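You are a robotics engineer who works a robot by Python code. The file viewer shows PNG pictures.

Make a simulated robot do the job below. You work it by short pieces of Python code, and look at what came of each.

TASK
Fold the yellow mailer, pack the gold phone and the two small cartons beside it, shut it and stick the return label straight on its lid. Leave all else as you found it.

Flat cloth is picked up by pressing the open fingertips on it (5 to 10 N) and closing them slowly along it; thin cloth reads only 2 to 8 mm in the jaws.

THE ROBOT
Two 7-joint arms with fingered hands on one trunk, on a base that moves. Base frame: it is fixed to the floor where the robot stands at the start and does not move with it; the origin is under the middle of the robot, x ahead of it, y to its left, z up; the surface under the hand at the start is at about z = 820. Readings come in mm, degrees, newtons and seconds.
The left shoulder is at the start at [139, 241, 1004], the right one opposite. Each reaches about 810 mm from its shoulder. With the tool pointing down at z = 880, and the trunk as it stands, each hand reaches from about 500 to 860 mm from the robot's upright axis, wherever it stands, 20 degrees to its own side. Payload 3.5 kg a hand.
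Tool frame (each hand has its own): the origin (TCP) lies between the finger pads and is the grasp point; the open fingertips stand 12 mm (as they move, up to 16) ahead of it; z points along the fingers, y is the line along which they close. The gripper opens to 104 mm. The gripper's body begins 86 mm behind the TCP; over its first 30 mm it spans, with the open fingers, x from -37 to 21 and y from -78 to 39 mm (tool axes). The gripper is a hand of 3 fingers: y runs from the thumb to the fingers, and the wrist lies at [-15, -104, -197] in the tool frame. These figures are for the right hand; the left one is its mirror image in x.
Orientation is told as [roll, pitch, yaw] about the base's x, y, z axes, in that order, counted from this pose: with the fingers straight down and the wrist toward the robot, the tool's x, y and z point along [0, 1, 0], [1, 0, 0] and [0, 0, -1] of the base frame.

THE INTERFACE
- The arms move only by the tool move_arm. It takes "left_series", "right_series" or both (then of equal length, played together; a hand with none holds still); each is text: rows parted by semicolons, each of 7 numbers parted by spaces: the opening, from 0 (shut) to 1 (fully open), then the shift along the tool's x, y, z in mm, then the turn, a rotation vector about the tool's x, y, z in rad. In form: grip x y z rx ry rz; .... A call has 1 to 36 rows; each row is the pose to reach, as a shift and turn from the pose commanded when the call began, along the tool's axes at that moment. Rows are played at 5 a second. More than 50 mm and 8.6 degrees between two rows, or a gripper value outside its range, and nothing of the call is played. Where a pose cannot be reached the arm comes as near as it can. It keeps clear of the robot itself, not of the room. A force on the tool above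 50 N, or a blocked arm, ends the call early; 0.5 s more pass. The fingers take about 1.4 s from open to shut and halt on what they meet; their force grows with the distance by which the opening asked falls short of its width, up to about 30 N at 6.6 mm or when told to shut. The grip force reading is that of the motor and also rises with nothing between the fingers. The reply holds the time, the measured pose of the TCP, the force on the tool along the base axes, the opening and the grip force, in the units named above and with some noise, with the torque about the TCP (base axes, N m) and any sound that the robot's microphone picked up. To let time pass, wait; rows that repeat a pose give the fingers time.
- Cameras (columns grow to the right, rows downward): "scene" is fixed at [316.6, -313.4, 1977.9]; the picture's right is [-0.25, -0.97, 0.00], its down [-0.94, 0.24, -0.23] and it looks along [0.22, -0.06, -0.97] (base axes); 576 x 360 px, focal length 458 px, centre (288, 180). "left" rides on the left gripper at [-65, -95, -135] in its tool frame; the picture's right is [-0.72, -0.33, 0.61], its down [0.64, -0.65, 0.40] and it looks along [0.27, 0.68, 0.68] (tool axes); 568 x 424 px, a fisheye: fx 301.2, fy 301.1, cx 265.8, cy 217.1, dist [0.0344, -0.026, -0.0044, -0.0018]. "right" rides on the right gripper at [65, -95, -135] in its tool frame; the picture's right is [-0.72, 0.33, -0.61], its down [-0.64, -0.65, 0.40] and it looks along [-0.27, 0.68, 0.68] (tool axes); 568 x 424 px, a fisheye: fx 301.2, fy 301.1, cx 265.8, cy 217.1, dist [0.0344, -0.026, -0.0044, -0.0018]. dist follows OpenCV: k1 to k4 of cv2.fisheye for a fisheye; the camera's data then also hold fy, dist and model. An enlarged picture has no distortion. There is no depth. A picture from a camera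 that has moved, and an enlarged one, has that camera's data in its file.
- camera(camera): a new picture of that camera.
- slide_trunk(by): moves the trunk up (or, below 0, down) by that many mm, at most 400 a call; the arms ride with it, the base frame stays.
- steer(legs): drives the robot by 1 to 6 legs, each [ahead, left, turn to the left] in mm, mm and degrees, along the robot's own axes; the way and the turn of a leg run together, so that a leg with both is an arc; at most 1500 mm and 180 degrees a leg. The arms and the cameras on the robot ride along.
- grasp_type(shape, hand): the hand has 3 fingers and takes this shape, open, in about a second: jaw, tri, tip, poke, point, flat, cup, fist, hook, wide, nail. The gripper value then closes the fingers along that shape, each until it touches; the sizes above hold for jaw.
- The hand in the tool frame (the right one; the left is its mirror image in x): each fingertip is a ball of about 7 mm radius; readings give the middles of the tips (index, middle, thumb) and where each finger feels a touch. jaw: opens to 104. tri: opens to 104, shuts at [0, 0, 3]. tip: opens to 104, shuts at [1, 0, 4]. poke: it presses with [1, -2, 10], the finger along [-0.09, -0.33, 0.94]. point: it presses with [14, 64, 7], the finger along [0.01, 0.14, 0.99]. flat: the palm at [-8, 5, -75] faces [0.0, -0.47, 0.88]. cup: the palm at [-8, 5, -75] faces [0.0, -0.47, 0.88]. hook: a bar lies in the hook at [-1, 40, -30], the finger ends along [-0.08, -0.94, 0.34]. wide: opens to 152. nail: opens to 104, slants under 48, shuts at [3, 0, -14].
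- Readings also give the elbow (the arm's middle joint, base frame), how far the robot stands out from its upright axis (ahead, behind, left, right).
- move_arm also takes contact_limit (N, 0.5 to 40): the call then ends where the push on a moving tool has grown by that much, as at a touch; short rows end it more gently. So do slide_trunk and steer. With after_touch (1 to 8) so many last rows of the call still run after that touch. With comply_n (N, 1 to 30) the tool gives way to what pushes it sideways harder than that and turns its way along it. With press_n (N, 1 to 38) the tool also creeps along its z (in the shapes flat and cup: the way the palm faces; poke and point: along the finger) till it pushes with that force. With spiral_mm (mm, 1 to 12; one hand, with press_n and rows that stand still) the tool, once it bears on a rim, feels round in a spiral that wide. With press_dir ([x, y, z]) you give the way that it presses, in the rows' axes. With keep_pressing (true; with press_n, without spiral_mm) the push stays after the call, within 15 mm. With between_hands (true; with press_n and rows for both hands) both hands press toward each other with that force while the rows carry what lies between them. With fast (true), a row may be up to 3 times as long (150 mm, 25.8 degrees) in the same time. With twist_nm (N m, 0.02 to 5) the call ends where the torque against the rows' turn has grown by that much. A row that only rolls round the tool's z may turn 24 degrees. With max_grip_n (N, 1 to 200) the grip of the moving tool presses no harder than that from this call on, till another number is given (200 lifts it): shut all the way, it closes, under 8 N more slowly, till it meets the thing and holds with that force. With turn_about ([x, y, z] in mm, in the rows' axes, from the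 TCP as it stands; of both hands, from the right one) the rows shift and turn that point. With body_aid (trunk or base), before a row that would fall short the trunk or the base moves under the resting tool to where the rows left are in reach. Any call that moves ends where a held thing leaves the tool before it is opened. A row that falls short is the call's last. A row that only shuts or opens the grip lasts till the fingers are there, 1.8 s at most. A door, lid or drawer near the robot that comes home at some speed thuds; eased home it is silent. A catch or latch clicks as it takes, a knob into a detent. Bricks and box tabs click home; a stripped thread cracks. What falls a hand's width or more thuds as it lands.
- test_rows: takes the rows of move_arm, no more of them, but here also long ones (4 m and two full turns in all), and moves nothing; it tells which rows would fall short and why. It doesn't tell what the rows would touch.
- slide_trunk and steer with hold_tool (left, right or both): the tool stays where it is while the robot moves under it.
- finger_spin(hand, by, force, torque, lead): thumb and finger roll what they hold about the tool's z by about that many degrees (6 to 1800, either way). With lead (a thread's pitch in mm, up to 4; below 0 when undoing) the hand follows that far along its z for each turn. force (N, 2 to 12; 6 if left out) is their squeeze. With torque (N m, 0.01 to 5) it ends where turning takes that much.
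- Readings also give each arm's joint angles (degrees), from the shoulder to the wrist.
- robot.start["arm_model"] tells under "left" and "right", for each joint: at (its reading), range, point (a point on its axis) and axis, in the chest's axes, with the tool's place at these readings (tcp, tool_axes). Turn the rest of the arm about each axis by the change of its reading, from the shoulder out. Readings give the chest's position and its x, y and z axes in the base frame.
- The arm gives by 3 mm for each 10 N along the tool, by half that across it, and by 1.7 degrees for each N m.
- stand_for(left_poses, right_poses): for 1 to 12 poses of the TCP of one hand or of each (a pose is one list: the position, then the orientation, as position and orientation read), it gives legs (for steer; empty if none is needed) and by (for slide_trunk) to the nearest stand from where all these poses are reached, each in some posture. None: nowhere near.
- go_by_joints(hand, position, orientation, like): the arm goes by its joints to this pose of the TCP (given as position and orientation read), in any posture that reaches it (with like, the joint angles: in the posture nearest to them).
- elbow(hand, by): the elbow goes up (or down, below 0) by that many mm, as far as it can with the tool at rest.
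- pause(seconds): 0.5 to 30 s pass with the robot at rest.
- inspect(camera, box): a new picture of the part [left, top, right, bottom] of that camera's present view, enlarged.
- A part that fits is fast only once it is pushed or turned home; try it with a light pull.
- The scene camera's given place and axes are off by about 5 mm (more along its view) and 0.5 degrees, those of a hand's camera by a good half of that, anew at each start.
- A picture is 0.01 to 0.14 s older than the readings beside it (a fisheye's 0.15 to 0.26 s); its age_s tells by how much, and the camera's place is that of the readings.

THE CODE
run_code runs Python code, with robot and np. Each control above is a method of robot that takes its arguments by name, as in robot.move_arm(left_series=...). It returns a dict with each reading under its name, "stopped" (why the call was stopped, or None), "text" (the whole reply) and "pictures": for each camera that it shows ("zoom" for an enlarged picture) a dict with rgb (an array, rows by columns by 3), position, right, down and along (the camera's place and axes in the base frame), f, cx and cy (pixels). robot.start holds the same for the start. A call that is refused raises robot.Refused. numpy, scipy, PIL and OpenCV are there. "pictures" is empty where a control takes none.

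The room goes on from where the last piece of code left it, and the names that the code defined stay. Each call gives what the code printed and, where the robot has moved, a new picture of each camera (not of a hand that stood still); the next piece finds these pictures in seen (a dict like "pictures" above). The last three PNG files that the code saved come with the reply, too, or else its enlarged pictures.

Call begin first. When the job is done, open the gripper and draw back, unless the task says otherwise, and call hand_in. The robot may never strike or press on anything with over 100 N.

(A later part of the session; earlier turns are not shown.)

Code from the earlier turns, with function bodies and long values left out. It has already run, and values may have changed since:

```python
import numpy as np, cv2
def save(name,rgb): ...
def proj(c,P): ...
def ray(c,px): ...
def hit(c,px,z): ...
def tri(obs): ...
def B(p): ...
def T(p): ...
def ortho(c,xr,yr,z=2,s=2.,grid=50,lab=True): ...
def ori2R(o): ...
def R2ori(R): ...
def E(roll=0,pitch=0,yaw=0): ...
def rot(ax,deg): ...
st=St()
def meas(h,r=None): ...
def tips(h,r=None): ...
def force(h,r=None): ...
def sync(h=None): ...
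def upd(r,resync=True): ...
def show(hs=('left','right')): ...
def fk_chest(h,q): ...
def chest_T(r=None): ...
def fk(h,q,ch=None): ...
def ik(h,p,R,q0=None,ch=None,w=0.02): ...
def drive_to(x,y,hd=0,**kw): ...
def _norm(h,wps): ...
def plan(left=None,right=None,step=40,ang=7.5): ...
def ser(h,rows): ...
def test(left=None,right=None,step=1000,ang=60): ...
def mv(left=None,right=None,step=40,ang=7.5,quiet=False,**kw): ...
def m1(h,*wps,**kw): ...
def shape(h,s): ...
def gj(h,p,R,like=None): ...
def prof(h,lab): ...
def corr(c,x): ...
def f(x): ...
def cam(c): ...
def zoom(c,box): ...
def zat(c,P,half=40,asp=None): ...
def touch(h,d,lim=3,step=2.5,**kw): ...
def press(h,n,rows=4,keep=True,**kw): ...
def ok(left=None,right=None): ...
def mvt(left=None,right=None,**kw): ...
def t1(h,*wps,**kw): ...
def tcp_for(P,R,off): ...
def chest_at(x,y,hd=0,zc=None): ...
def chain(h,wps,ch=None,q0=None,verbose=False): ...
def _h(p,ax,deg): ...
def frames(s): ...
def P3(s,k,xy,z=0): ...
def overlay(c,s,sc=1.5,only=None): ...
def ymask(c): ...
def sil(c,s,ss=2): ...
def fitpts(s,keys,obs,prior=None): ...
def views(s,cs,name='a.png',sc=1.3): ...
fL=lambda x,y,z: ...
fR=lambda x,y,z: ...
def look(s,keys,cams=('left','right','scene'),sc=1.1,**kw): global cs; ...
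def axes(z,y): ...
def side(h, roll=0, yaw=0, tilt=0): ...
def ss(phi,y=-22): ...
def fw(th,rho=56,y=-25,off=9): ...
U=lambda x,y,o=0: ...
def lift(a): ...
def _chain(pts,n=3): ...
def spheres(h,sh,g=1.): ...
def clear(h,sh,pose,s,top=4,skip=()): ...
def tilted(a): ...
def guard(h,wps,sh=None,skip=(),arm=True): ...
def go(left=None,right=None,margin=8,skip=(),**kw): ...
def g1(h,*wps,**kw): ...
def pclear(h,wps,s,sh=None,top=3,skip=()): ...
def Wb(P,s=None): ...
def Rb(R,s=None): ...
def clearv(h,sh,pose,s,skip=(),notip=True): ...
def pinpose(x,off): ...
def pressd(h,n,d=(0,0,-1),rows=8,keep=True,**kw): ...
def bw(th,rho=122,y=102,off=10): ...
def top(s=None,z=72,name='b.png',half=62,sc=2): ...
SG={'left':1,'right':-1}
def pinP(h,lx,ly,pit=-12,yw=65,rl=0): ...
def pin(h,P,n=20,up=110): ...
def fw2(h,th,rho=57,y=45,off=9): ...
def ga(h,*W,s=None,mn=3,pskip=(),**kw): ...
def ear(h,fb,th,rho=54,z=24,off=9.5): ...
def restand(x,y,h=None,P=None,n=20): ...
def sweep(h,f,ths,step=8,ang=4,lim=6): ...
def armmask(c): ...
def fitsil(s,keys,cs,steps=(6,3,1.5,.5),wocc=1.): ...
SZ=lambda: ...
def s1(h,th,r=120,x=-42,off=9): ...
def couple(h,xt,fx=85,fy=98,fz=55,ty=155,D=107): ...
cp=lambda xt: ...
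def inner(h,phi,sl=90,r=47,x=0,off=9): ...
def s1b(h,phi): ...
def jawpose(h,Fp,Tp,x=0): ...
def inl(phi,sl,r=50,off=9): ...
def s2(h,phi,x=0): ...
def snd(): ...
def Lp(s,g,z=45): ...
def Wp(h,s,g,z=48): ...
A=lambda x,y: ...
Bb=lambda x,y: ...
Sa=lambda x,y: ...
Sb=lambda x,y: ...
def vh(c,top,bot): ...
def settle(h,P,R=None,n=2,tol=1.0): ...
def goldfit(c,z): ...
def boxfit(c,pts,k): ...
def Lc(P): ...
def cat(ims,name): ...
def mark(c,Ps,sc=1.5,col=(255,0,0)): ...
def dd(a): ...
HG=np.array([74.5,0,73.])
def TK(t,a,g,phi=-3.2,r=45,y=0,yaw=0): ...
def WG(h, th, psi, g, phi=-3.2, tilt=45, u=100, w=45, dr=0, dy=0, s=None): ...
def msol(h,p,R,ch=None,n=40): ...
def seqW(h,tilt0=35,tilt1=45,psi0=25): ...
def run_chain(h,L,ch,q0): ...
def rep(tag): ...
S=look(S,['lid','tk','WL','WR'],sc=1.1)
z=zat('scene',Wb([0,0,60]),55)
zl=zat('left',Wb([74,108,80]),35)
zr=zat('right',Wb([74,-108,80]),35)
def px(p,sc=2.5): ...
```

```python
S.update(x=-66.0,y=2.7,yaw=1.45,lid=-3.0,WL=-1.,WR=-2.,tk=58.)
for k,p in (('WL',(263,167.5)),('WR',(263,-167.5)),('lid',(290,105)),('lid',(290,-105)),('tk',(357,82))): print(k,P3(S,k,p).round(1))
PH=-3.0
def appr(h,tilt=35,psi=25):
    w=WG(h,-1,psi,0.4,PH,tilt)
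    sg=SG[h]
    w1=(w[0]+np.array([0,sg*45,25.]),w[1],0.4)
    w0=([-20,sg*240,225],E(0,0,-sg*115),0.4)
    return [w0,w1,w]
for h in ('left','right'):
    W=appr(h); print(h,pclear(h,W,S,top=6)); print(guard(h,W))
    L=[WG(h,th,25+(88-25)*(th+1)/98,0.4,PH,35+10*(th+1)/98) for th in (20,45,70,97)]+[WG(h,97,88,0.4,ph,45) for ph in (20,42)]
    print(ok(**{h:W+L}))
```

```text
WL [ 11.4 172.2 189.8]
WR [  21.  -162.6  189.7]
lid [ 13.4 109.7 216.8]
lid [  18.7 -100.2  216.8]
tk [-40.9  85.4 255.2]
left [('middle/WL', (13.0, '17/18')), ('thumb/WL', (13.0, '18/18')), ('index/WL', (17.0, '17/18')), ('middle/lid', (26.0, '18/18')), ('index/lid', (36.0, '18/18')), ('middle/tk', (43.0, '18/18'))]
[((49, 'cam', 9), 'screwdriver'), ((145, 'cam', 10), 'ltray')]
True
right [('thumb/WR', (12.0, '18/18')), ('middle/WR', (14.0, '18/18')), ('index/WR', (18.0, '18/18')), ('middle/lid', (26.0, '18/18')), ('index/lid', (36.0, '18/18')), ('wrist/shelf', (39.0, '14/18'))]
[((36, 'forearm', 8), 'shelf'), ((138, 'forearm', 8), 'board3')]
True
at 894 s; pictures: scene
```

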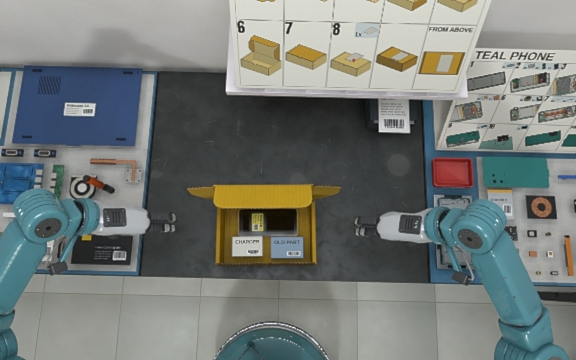

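```python
def wfold(h,th,g=0.0,ph=PH,**k):
    f=np.clip((th+1)/98,0,1); return WG(h,th,25+(88-25)*f,g,ph,35+10*f,**k)
for h in ('left','right'):
    L=[wfold(h,th) for th in (10,20,30,45,70,97)]+[wfold(h,97,ph=ph) for ph in (20,42)]
    print(h,guard(h,appr(h)+L))
for h in ('left','right'):
    W=appr(h)
    g1(h,W[0],quiet=True)
    g1(h,W[1],quiet=True,step=25,ang=6)
show()
views(S,[cam('left'),cam('right'),cam('scene')],'a.png',1.1)
```

```text
left [((49, 'cam', 9), 'screwdriver'), ((110, 'cam', 22), 'ltray')]
right [((36, 'forearm', 8), 'shelf'), ((138, 'forearm', 8), 'board3')]
left p [  8.3 201.  200.7] ori [  53.6   -2.9 -153.5] F [-0.6  0.  -0.1] open 41.9 gf 0.0 jaw q [  78   34  -44   50  120 -106 -148] elb [-234.  386.  280.]
right p [  17.5 -194.6  200.6] ori [-53.9  -2.7 156.4] F [-0.4 -0.3 -0.4] open 41.1 gf 0.0 jaw q [  82   27  -44   39  116 -111 -153] elb [-220. -365.  296.]
at 906 s; pictures: scene, right, left, a.png
```

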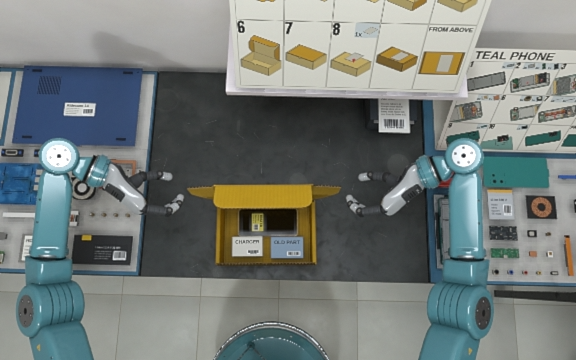

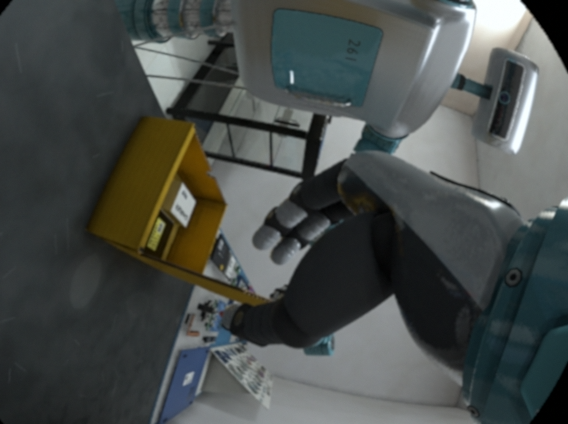

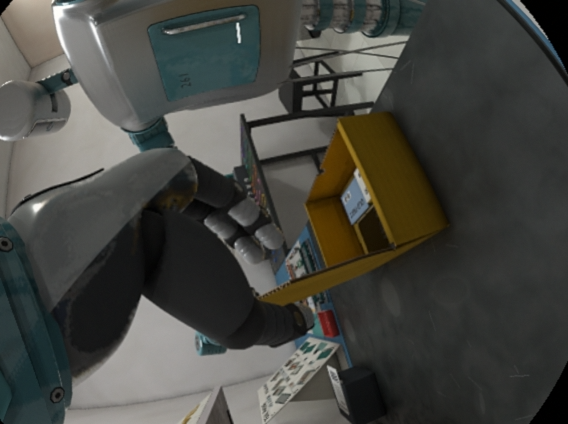

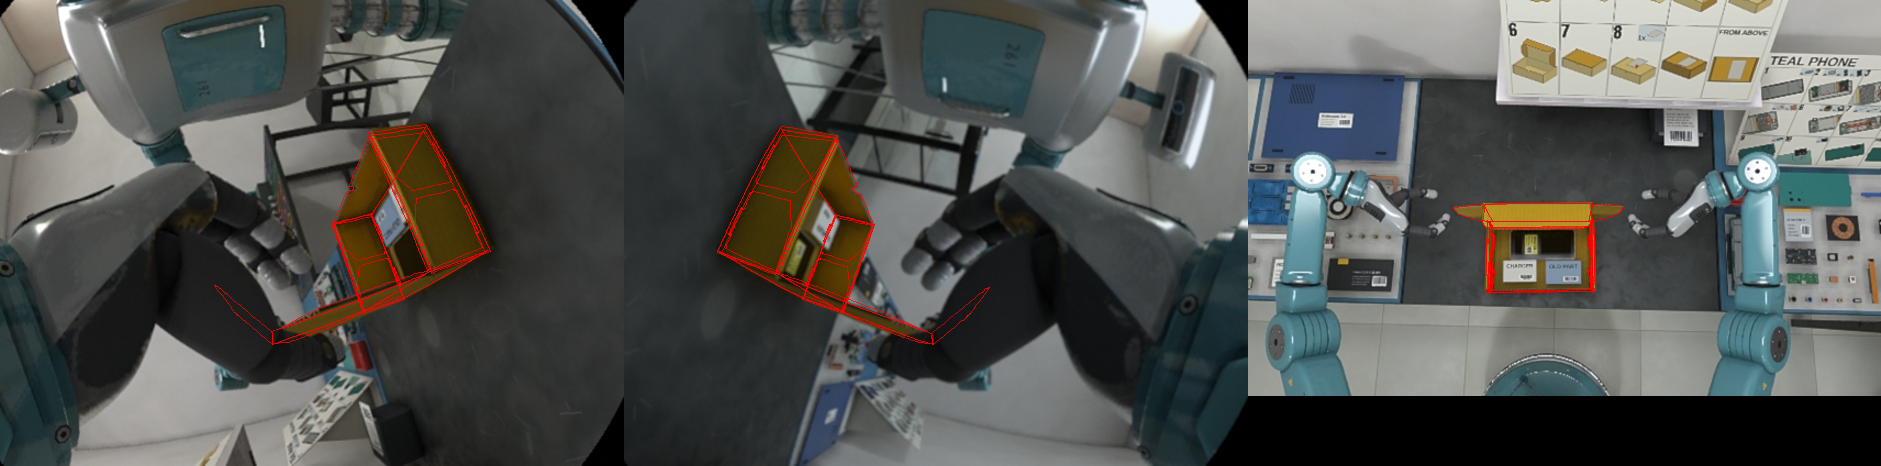

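```python
mv(left=[appr('left')[2],None],right=[appr('right')[2],None],step=10,contact_limit=2,quiet=True); print(st.last['stopped'])
for h in ('left','right'): print(h,(meas(h)[0]-st.cmd[h][0]).round(1))
mv(left=[wfold('left',3,0.0)]+[None]*5,right=[wfold('right',3,0.0)]+[None]*5,max_grip_n=22,quiet=True)
def rep2(tag):
    print(tag,*['%s F%s T%s e%s o%.0f %s'%(h[0],force(h).round(1),np.round(st.last[h+'_ft_torque'],2),(meas(h)[0]-st.cmd[h][0]).round(1),st.last[h+'_opening'],'') for h in ('left','right')],st.last['stopped'] or '')
rep2(3); print(st.last.get('left_touch'),st.last.get('right_touch'))
s=dict(S,WL=3,WR=3); views(s,[cam('left'),cam('right'),SZ()],'a.png',1.1)
```

```text
None
left [-1.   0.4 -0.1]
right [0.9 0.1 1.3]
3 l F[ 0.4 -0.4  0. ] T[-0.03  0.01  0.01] e[-0.1  0.1 -0.7] o4  r F[-0.6 -0.2  0.7] T[-0.01 -0.01  0.  ] e[ 0.  -0.7  1.1] o2  
[None, [12.9, 4.2, 6.1], [-1.7, -5.5, -0.9]] [None, [-13.0, 4.2, 8.3], [1.5, -7.9, -3.2]]
at 910 s; pictures: scene, right, left, a.png
```

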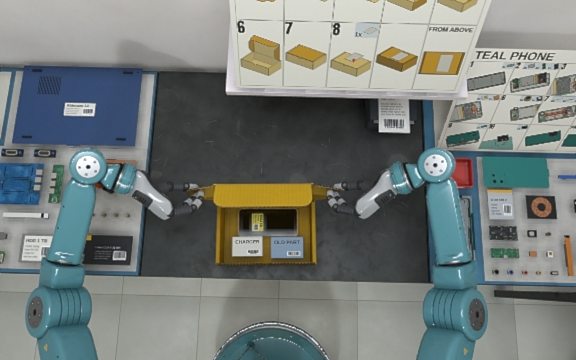

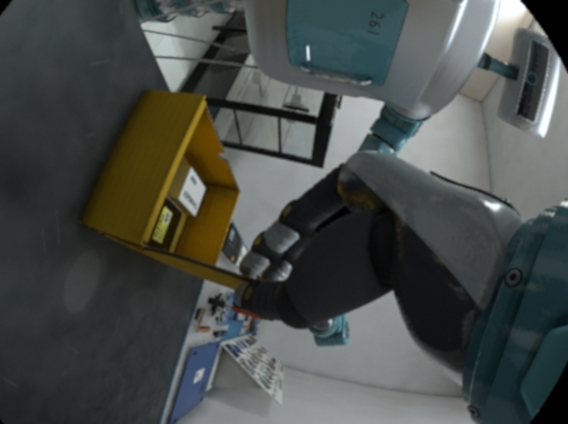

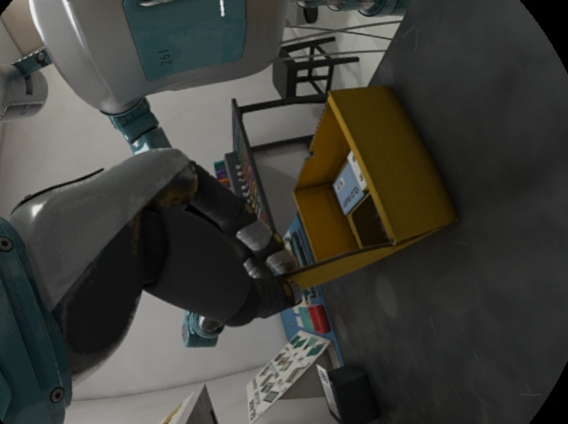

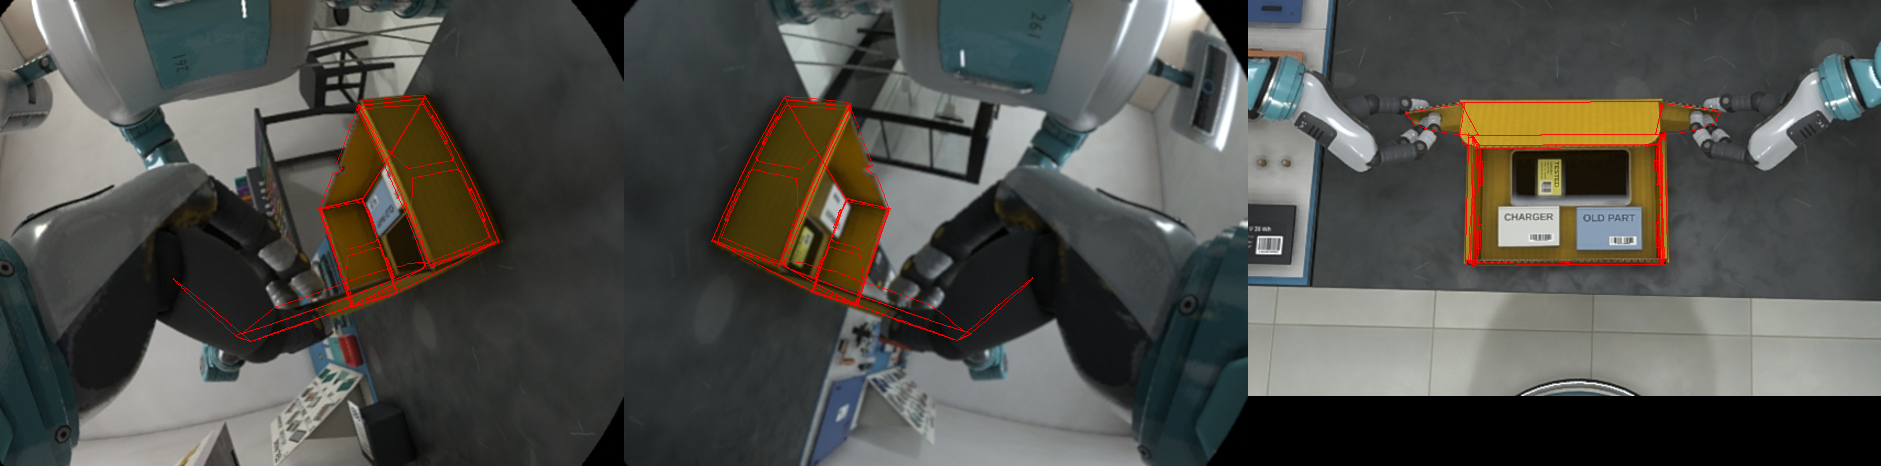

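```python
mv(left=[None]*3,right=[None]*3,quiet=True); print(st.last['left_finger_force'],st.last['right_finger_force']); rep2(3)
print(st.last.get('left_touch'),st.last.get('right_touch'))
for th in (10,18,26,35):
    mv(left=[wfold('left',th),None],right=[wfold('right',th),None],step=5,ang=4,quiet=True); rep2(th)
    if max(np.linalg.norm(force(h)) for h in ('left','right'))>14 or not st.ok: break
print(st.last.get('left_touch'),st.last.get('right_touch'))
s=dict(S,WL=th,WR=th); views(s,[cam('left'),cam('right'),SZ()],'a.png',1.1)
```

```text
21.9 22.1
3 l F[-0.6 -2.1  0.1] T[-0.02  0.   -0.07] e[ 0.  -1.5 -1.7] o1  r F[-0.   1.6 -0.4] T[-0.01  0.01  0.08] e[ 1.2 -0.7  1.2] o2  
[[-5.6, 0.2, 4.4], [13.2, 3.2, 6.0], [0.7, -2.9, 0.8]] [[5.8, -0.6, 4.5], [-12.0, 3.2, 6.5], [-0.1, -3.6, 1.3]]
10 l F[ 1.3 -2.4  0.1] T[-0.06  0.01 -0.08] e[ 0.2 -0.9 -0.5] o1  r F[0.5 2.8 0.3] T[-0.01 -0.02  0.1 ] e[ 0.7 -0.4  1.3] o2  
18 l F[ 0.4 -2.5 -0.5] T[-0.08 -0.04 -0.11] e[ 0.2  0.1 -0.4] o1  r F[ 0.   1.5 -0.7] T[0.02 0.   0.13] e[1.6 1.8 0.4] o2  
26 l F[ 0.1 -0.2  0.2] T[-0.08  0.01 -0.09] e[ 0.1  0.1 -1.6] o1  r F[-0.   0.4 -0.3] T[-0.01  0.    0.15] e[0.7 0.6 0.5] o2  
35 l F[0.2 1.2 0.1] T[-0.05  0.   -0.07] e[-1.3  0.4 -1.1] o1  r F[-0.4 -2.4 -2. ] T[0.04 0.04 0.1 ] e[ 1.4 -1.1  1.1] o2  
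[[-5.9, -1.3, 4.8], [12.7, 2.1, 6.0], [-1.3, -4.0, 0.9]] [[5.1, -1.2, 3.3], [-12.3, 1.7, 5.4], [2.1, -5.0, 1.0]]
at 915 s; pictures: scene, right, left, a.png
```

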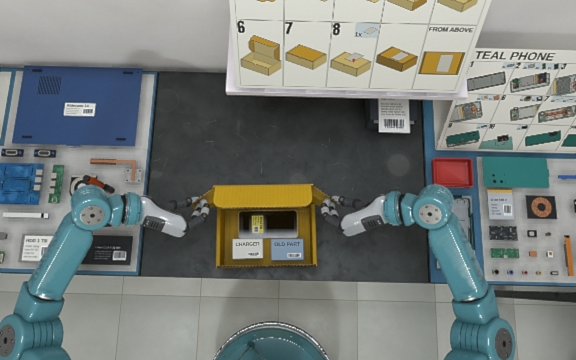

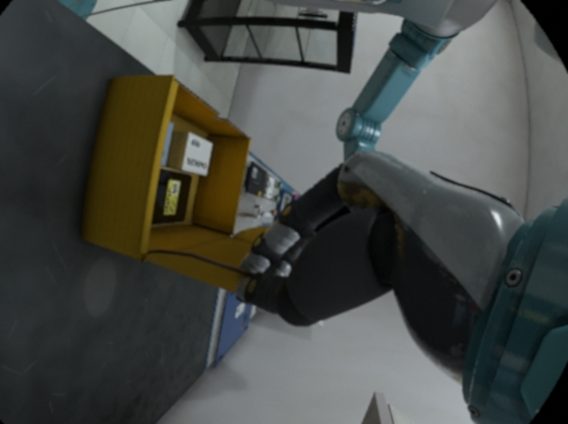

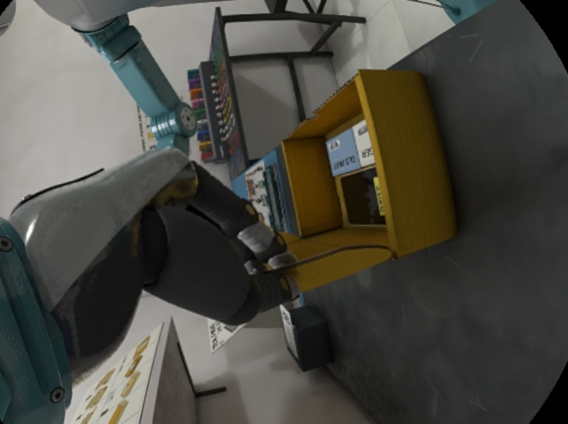

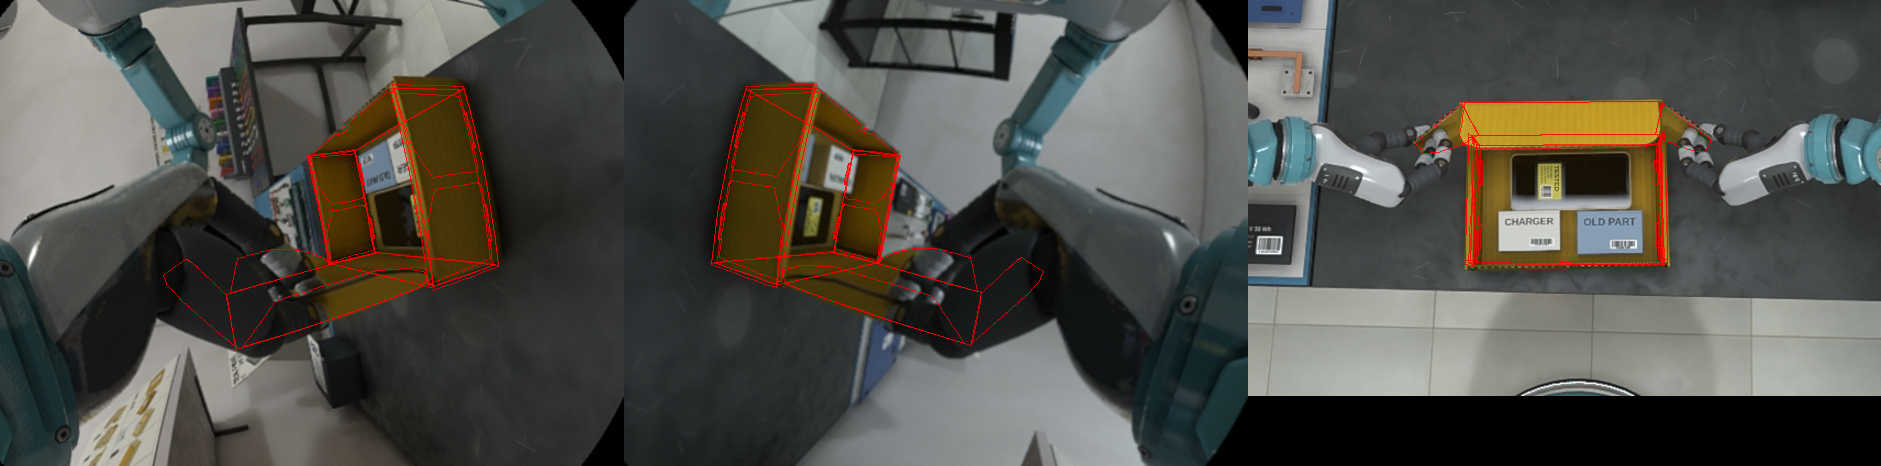

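```python
dr=-1.5
for th in (45,55,65,75,85,92,97):
    mv(left=[wfold('left',th,dr=dr),None],right=[wfold('right',th,dr=dr),None],step=5,ang=4,quiet=True); rep2((th,dr))
    fz=force('left')[2]+force('right')[2]
    if fz<1.5: dr-=0.7
    if fz>8: dr+=0.7
    if max(np.linalg.norm(force(h)) for h in ('left','right'))>14 or not st.ok: break
print(st.last.get('left_touch'),st.last.get('right_touch'))
s=dict(S,WL=th,WR=th); views(s,[cam('left'),cam('right'),SZ()],'a.png',1.1)
z=zat('scene',Wb([0,0,60]),55); cat([mark(z,[],2.5)],'b.png')
```

```text
(45, -1.5) l F[0.4 3.  1.6] T[-0.05 -0.05 -0.03] e[-1.3  1.3  0.2] o0  r F[ 0.7 -2.6  2.1] T[ 0.   -0.05  0.04] e[ 0.5 -0.1  3. ] o2  
(55, -1.5) l F[1.  3.4 1.8] T[-0.02 -0.02  0.02] e[-0.6  0.6  0.6] o0  r F[-1.2 -4.   2.5] T[-0.01 -0.05 -0.01] e[ 0.2 -1.1  2. ] o2  
(65, -1.5) l F[1.6 2.4 1. ] T[-0.08 -0.02 -0.02] e[-0.8  0.2  0.9] o1  r F[-1.8 -3.4  1.6] T[-0.01 -0.02  0.02] e[ 0.9 -1.5  1.8] o2  
(75, -1.5) l F[-0.1  3.7  2. ] T[-0.08  0.01  0.06] e[-1.1  0.9 -1. ] o1  r F[-0.5 -3.2  2.8] T[-0.04 -0.04 -0.02] e[ 1.  -1.4  2.2] o2  
(85, -1.5) l F[1.3 3.2 0.5] T[-0.07 -0.01  0.09] e[0.3 1.4 0.5] o1  r F[-0.7 -2.5  1.8] T[-0.06 -0.06 -0.01] e[-0.1 -0.6  2.5] o2  
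(92, -1.5) l F[0.6 3.9 1.4] T[-0.01 -0.04  0.08] e[-0.3  0.5  0.5] o0  r F[-1.1 -2.2  1.8] T[-0.01 -0.02 -0.02] e[ 0.8 -0.7  1.2] o2  
(97, -1.5) l F[-0.9  3.2  1.6] T[-0.04 -0.06  0.12] e[-1.3  1.6  0.1] o0  r F[-0.  -2.6  4. ] T[ 0.01 -0.05 -0.02] e[0.4 0.3 3.4] o2  
[[-5.9, 0.7, 3.2], [9.9, -1.0, 1.9], [0.2, -2.8, 3.3]] [[9.1, 0.2, 3.2], [-10.9, -1.2, 3.5], [2.7, -3.9, 1.8]]
at 921 s; pictures: scene, right, left, a.png, b.png
```

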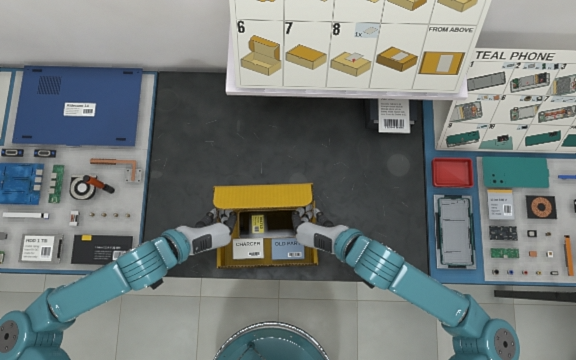

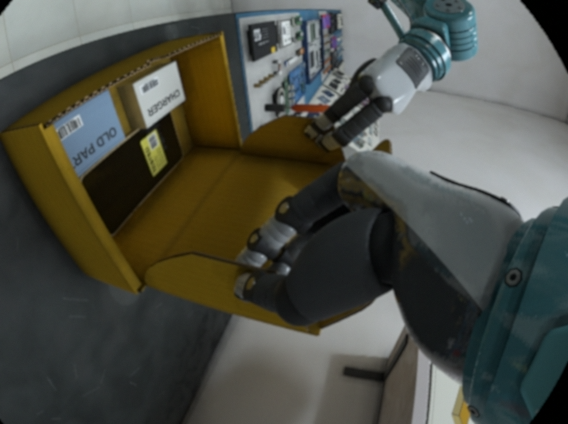

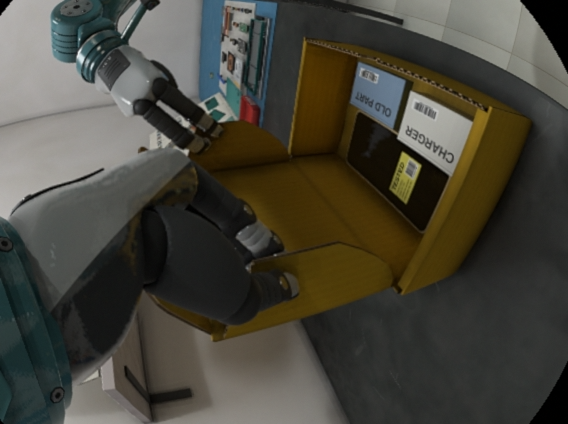

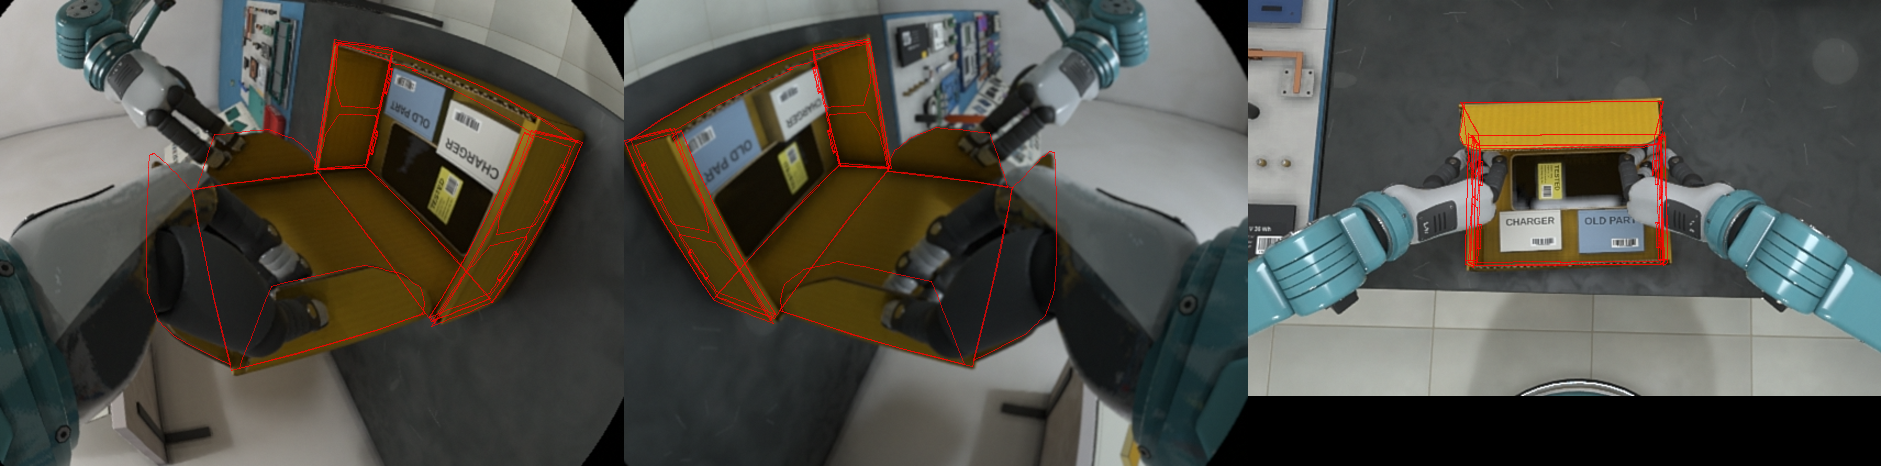

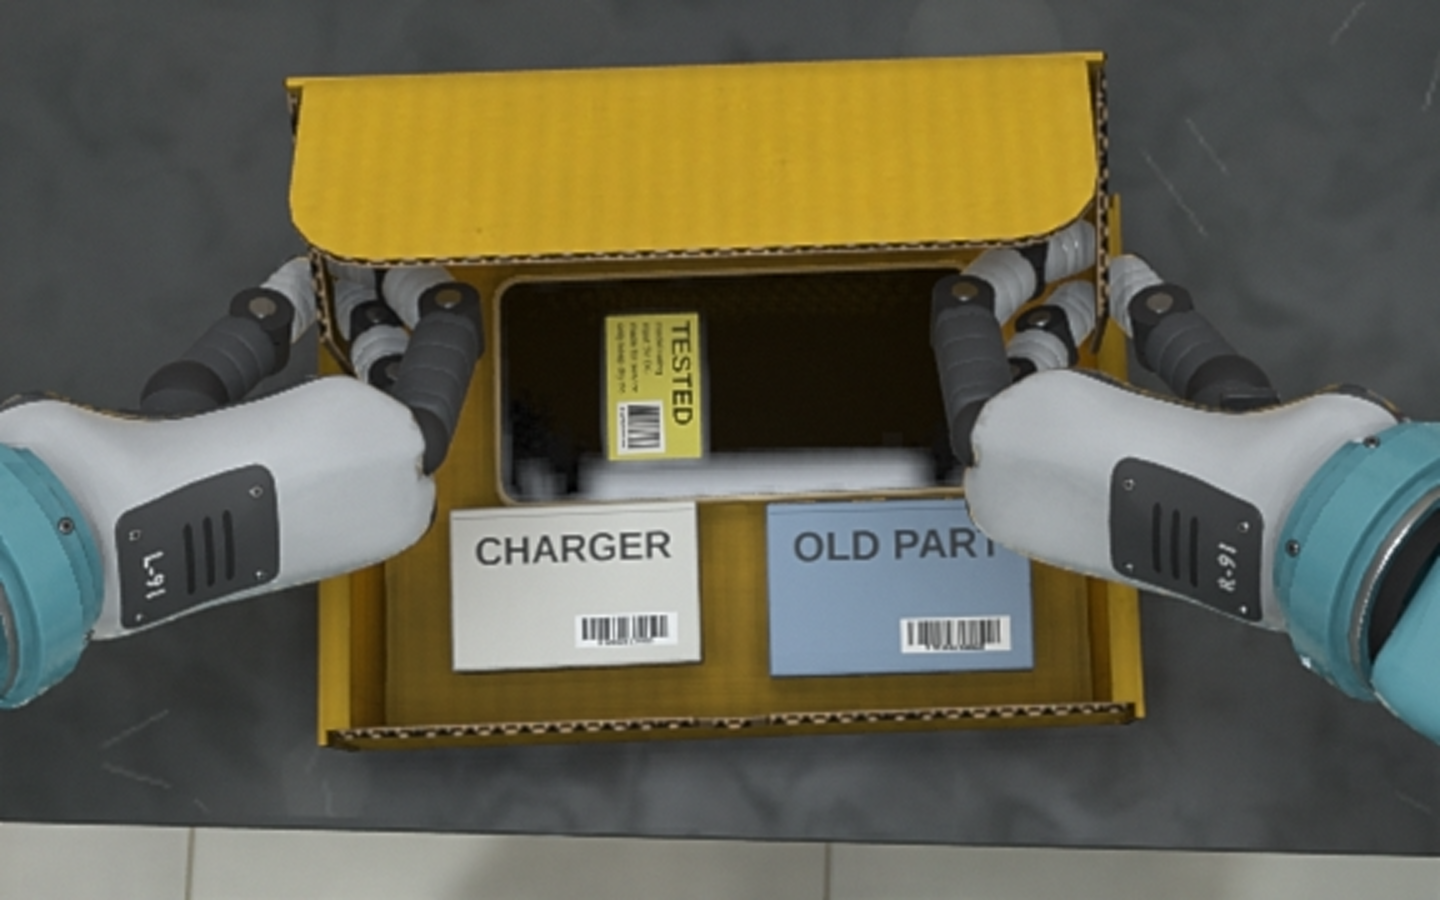

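```python
PP={}
for nm,p,zz in (('FL',(318,744),76),('FR',(1144,716),76),('BR',(1120,197),76),('lidL',(287,81),218),('lidR',(1106,55),218),('WL',(323,300),190),('WR',(1103,280),190),('WL0',(294,95),212),('WR0',(1101,68),212)):
    PP[nm]=T(hit(z,px(p),820+zz))
v=PP['FL']-PP['FR']; yaw=np.degrees(np.arctan2(-v[0],v[1])); ctr=(PP['FL']+PP['BR'])/2; print(yaw,ctr)
v=PP['lidL']-PP['lidR']; print(np.degrees(np.arctan2(-v[0],v[1])))
S3=dict(S,x=ctr[0],y=ctr[1]+0.4,yaw=yaw,WL=95.,WR=95.)
Rz=rot('z',yaw)
for k,P in PP.items(): print(k,(Rz.T@(P-[S3['x'],S3['y'],0])).round(1))
for h in ('left','right'): print(h,(Rz.T@(tips(h)-[S3['x'],S3['y'],0]).T).T.round(1))
S3=look(S3,['WL','WR','lid'],sc=1.1)
```

```text
2.9610230936059274 [-70.2512829    0.79905047  76.        ]
3.049563728116945
FL [-75.2 117.1  76. ]
FR [ -75.2 -117.6   76. ]
BR [  75.1 -117.9   76. ]
lidL [ 85.7 105.7 218. ]
lidR [  86.  -104.8  218. ]
WL [ 33.2 100.2 190. ]
WR [  32.  -103.3  190. ]
WL0 [ 83.3 104.8 212. ]
WR0 [  83.9 -103.8  212. ]
left [[ 37.4  96.1 170.1]
 [ 47.2  97.3 182.7]
 [ 40.  109.1 174.6]]
right [[  30.3  -94.9  170.8]
 [  44.4  -94.   184.7]
 [  34.5 -106.7  177.1]]
{'x': -70.3, 'y': 1.2, 'yaw': 3.0, 'F': 90.0, 'Bk': 90.0, 'FL': 90.0, 'FR': 90.0, 'BL': 90.0, 'BR': 90.0, 'SL': 90.0, 'SR': 90.0, 'IL': 180.0, 'IR': 180.0, 'lid': -4.5, 'WL': 107.0, 'WR': 106.2, 'tk': 58.0}
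at 921 s; pictures: a.png
```

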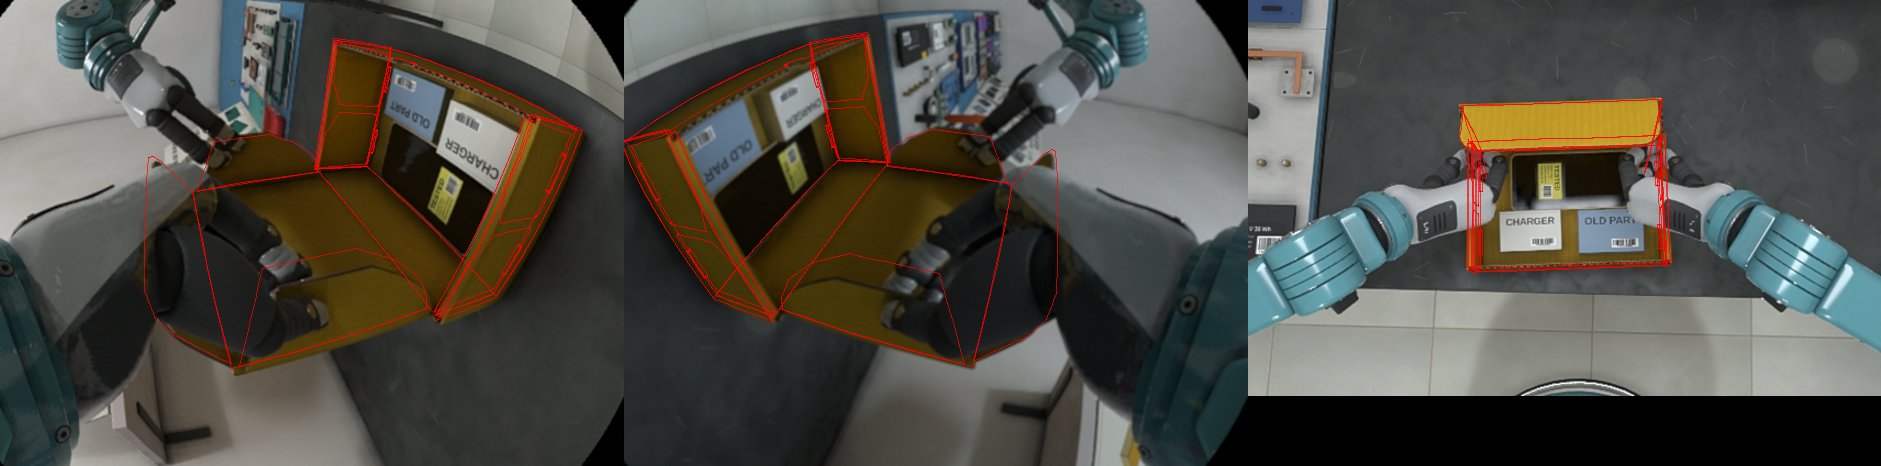

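```python
S.update(x=-70.3,y=1.2,yaw=3.0,lid=-4.5,WL=97.,WR=97.)
Ay=rot('z',S['yaw'])@np.array([0,1.,0]); H0=Wb(HG)
base={h:(st.cmd[h][0]-SG[h]*3*Ay,st.cmd[h][1].copy()) for h in ('left','right')}
from scipy.spatial.transform import Rotation as Rot_
def carry(h,ph,drr=0,g=0.0):
    Q=Rot_.from_rotvec(-np.radians(ph+4.5)*Ay).as_matrix()
    p,R=base[h]; L=rot('z',S['yaw'])@dd(ph)
    return (H0+Q@(p-H0)+drr*L,Q@R,g)
print(carry('left',42)[0].round(1))
print(ok(left=[carry('left',p) for p in (-4.5,10,25,42)],right=[carry('right',p) for p in (-4.5,10,25,42)]))
drr=-0.5
for ph in (-4.5,0,5,10,16,22):
    mv(left=[carry('left',ph,drr),None],right=[carry('right',ph,drr),None],step=5,ang=3,quiet=True); rep2((ph,drr))
    L=rot('z',S['yaw'])@dd(ph); fr=(force('left')+force('right'))@L
    if fr<4: drr-=0.7
    if fr>10: drr+=0.7
    if max(np.linalg.norm(force(h)) for h in ('left','right'))>14 or not st.ok: break
s=dict(S,lid=ph); views(s,[cam('left'),cam('right'),SZ()],'a.png',1.1)
zl=zat('left',Wb([55,108,80]),50); zr=zat('right',Wb([55,-108,80]),50); cat([mark(zl,[],1.3),mark(zr,[],1.3)],'b.png')
```

```text
[-99.7  96.7 118.9]
True
(-4.5, -0.5) l F[-0.1  4.   2.1] T[-0.03 -0.04  0.09] e[0.6 2.8 1.3] o0  r F[-2.3 -3.   3.1] T[ 0.01 -0.06 -0.04] e[ 0.6 -0.9  3. ] o2  
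(0, -0.5) l F[-0.2  3.7 -0.1] T[-0.03 -0.01  0.1 ] e[-0.2  2.1  0.6] o0  r F[-2.5 -2.7  3.6] T[ 0.01 -0.02 -0.04] e[ 0.8 -0.9  3.5] o2  
(5, -1.2) l F[-0.7  3.4  1.4] T[-0.07 -0.03  0.09] e[0.9 2.  2. ] o0  r F[-0.9 -2.4  3.7] T[ 0.03 -0.05 -0.06] e[-0.4 -0.6  2.1] o1  
(10, -1.2) l F[0.8 4.5 2.1] T[-0.07 -0.03  0.07] e[-0.8  1.2  0.1] o0  r F[-1.6 -1.9  2.9] T[ 0.04 -0.03 -0.05] e[-0.1 -0.   2.2] o1  
(16, -1.2) l F[-0.6  3.2  3.1] T[-0.11 -0.02  0.1 ] e[-1.   1.4  1. ] o0  r F[-2.4 -2.5  4. ] T[ 0.08  0.   -0.09] e[-0.2  0.1  2.5] o2  
(22, -1.2) l F[-1.1  2.9  2.3] T[-0.12 -0.01  0.07] e[-2.3  0.9  1.7] o0  r F[-1.5 -2.2  1.9] T[ 0.04 -0.06 -0.04] e[ 1.3 -0.2  2.6] o2
at 927 s; pictures: scene, right, left, a.png, b.png
```

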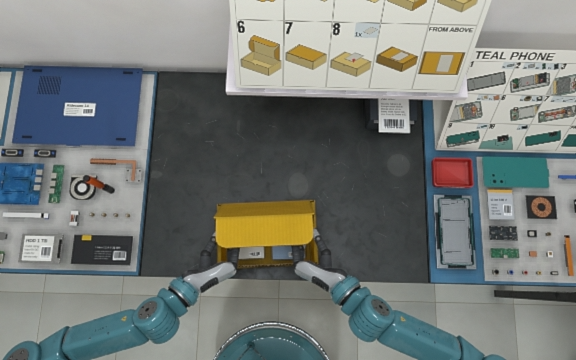

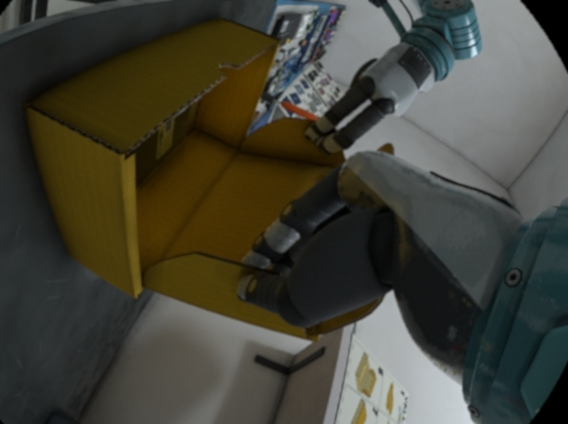

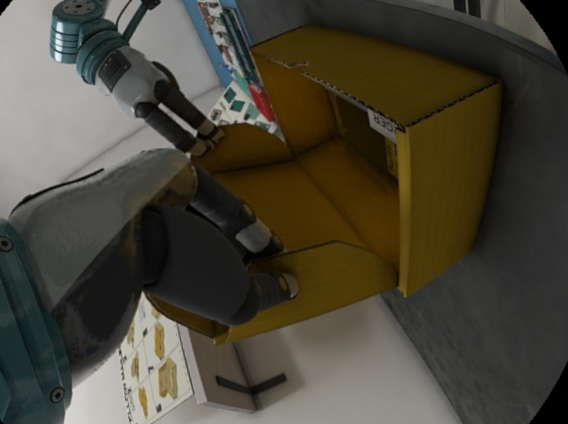

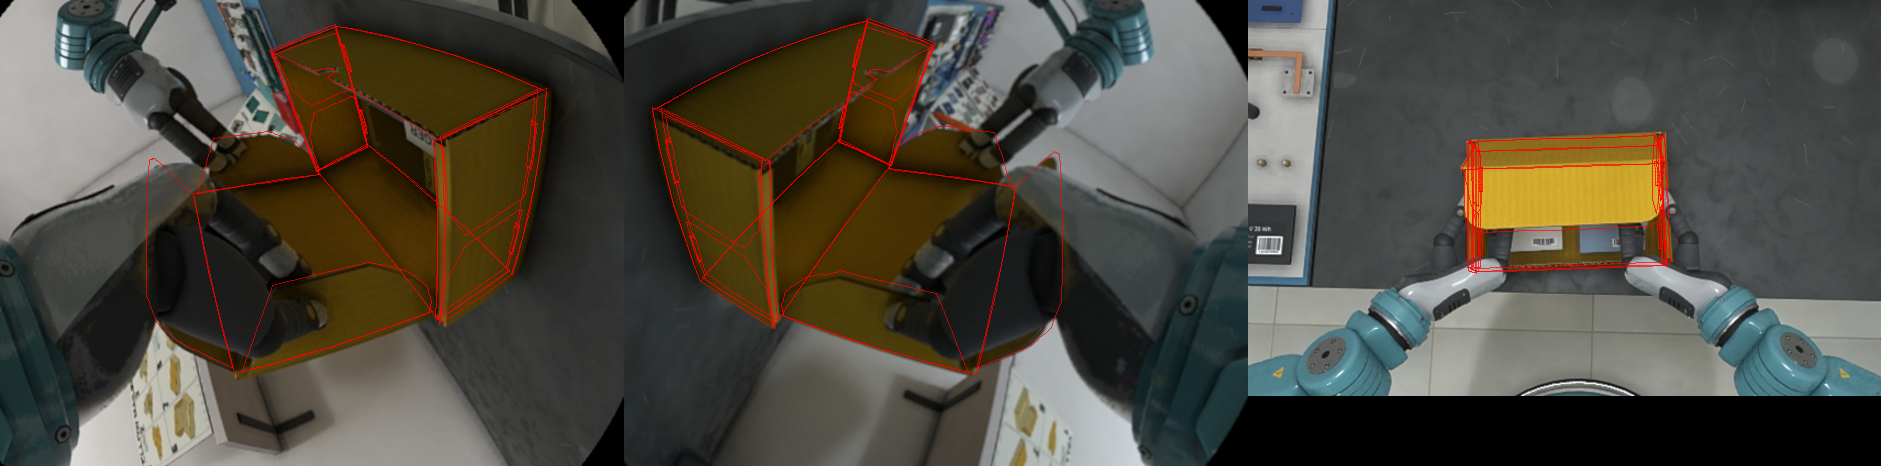

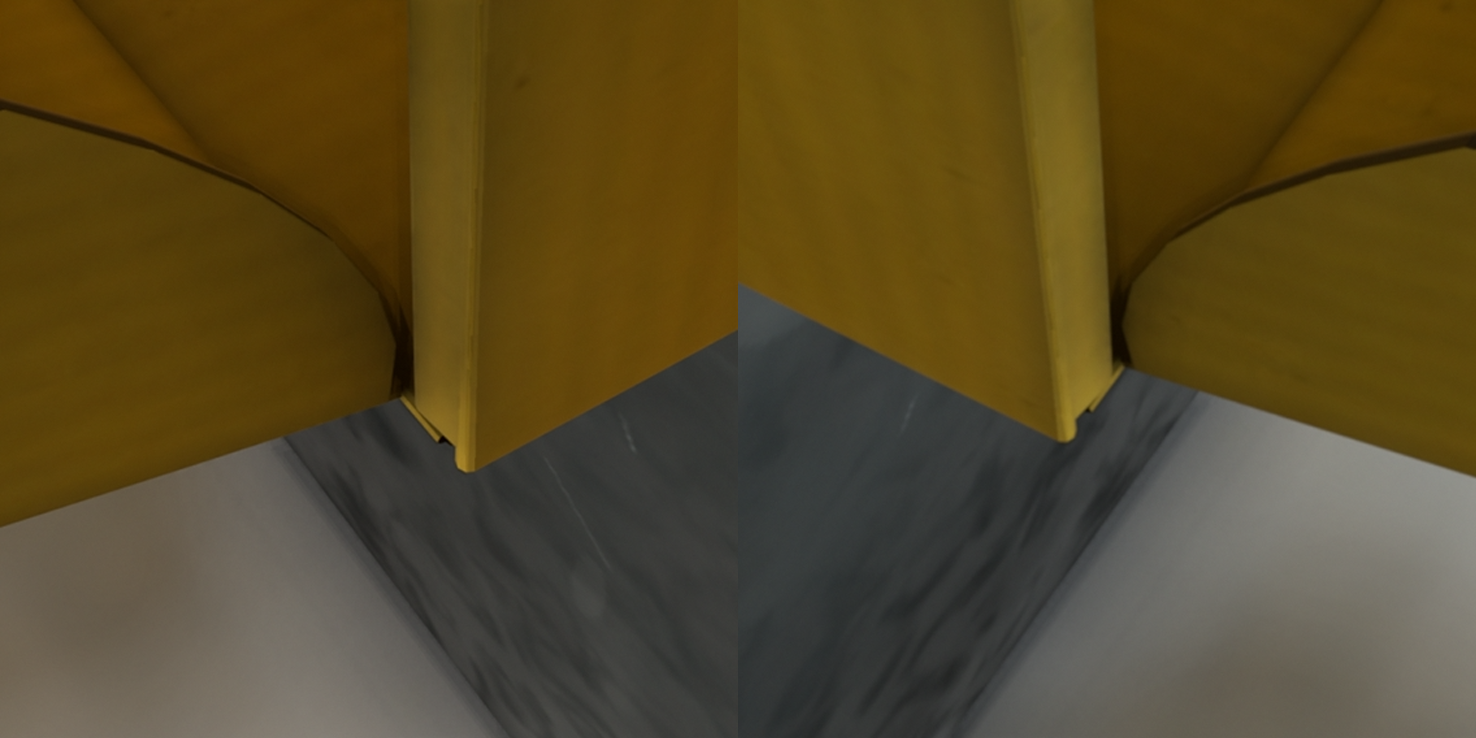

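```python
def carry2(h,ph,drr=0,g=0.0):
    p,R,g=carry(h,ph,drr,g)
    if ph>36:
        R2=carry(h,36+(ph-36)*0.35)[1]; p=p+3.5*R[:,2]-3.5*R2[:,2]; R=R2
    return (p,R,g)
for ph in (42,48,52,55):
    print(ph,clear('right','jaw',carry2('right',ph,-1.5,0.3),dict(S,lid=ph),9,skip=('WR',)))
for ph in (28,34,40,45,50):
    mv(left=[carry2('left',ph,drr),None],right=[carry2('right',ph,drr),None],step=5,ang=3,quiet=True); rep2((ph,drr))
    L=rot('z',S['yaw'])@dd(ph); fr=(force('left')+force('right'))@L
    if fr<3: drr-=0.5
    if fr>9: drr+=0.7
    if max(np.linalg.norm(force(h)) for h in ('left','right'))>10 or not st.ok: break
s=dict(S,lid=ph); views(s,[cam('left'),cam('right'),SZ()],'a.png',1.1)
zl=zat('left',Wb([10,108,80]),70); zr=zat('right',Wb([10,-108,80]),70); cat([mark(zl,[],1.3),mark(zr,[],1.3)],'b.png')
```

```text
42 middle/tk:26 thumb/TR:27 thumb/SR:27 palm/tk:28 middle/lid:28 index/F:29 thumb/F:29 thumb/IR:30 thumb/FR:31
48 thumb/TR:16 thumb/SR:16 index/F:17 thumb/F:19 thumb/IR:20 thumb/FR:20 middle/tk:21 palm/tk:22 middle/lid:28
52 thumb/TR:9 thumb/SR:9 index/F:9 thumb/F:12 thumb/IR:13 thumb/FR:13 middle/tk:18 palm/tk:19 middle/lid:28
55 index/F:3 thumb/TR:4 thumb/SR:4 thumb/F:8 thumb/FR:8 thumb/IR:9 palm/tk:16 middle/tk:16 middle/F:22
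(28, -1.2) l F[-1.1  3.2  1.7] T[-0.1  -0.01  0.06] e[-1.3  0.7  1.5] o0  r F[-1.7 -2.3  3. ] T[ 0.09 -0.01 -0.06] e[0.  0.2 3.3] o2  
(34, -1.2) l F[-0.7  2.6  0.9] T[-0.12 -0.02  0.03] e[-2.2  0.5  1.3] o0  r F[-1.7 -2.2  2. ] T[ 0.04 -0.03 -0.04] e[ 0.6 -0.1  2.1] o1  
(40, -1.2) l F[-0.2  3.1  1.5] T[-0.11 -0.06  0.01] e[-1.7  0.6  1.3] o0  r F[-0.6 -3.1  2.7] T[ 0.07 -0.04 -0.03] e[ 0.4 -0.5  2.3] o2  
(45, -1.2) l F[0.1 3.9 2.6] T[-0.14 -0.06  0.03] e[-2.4  1.6  0.9] o0  r F[-0.7 -2.6  1.6] T[ 0.06 -0.05 -0.04] e[ 0.2 -1.1  2.5] o2  
(50, -1.2) l F[-0.5  2.8  3.8] T[-0.12 -0.06  0.04] e[-1.6  1.8  2. ] o1  r F[-1.3 -3.8  1.3] T[ 0.08 -0.12 -0.07] e[ 0.9 -0.5  3.4] o2
at 933 s; pictures: scene, right, left, a.png, b.png
```

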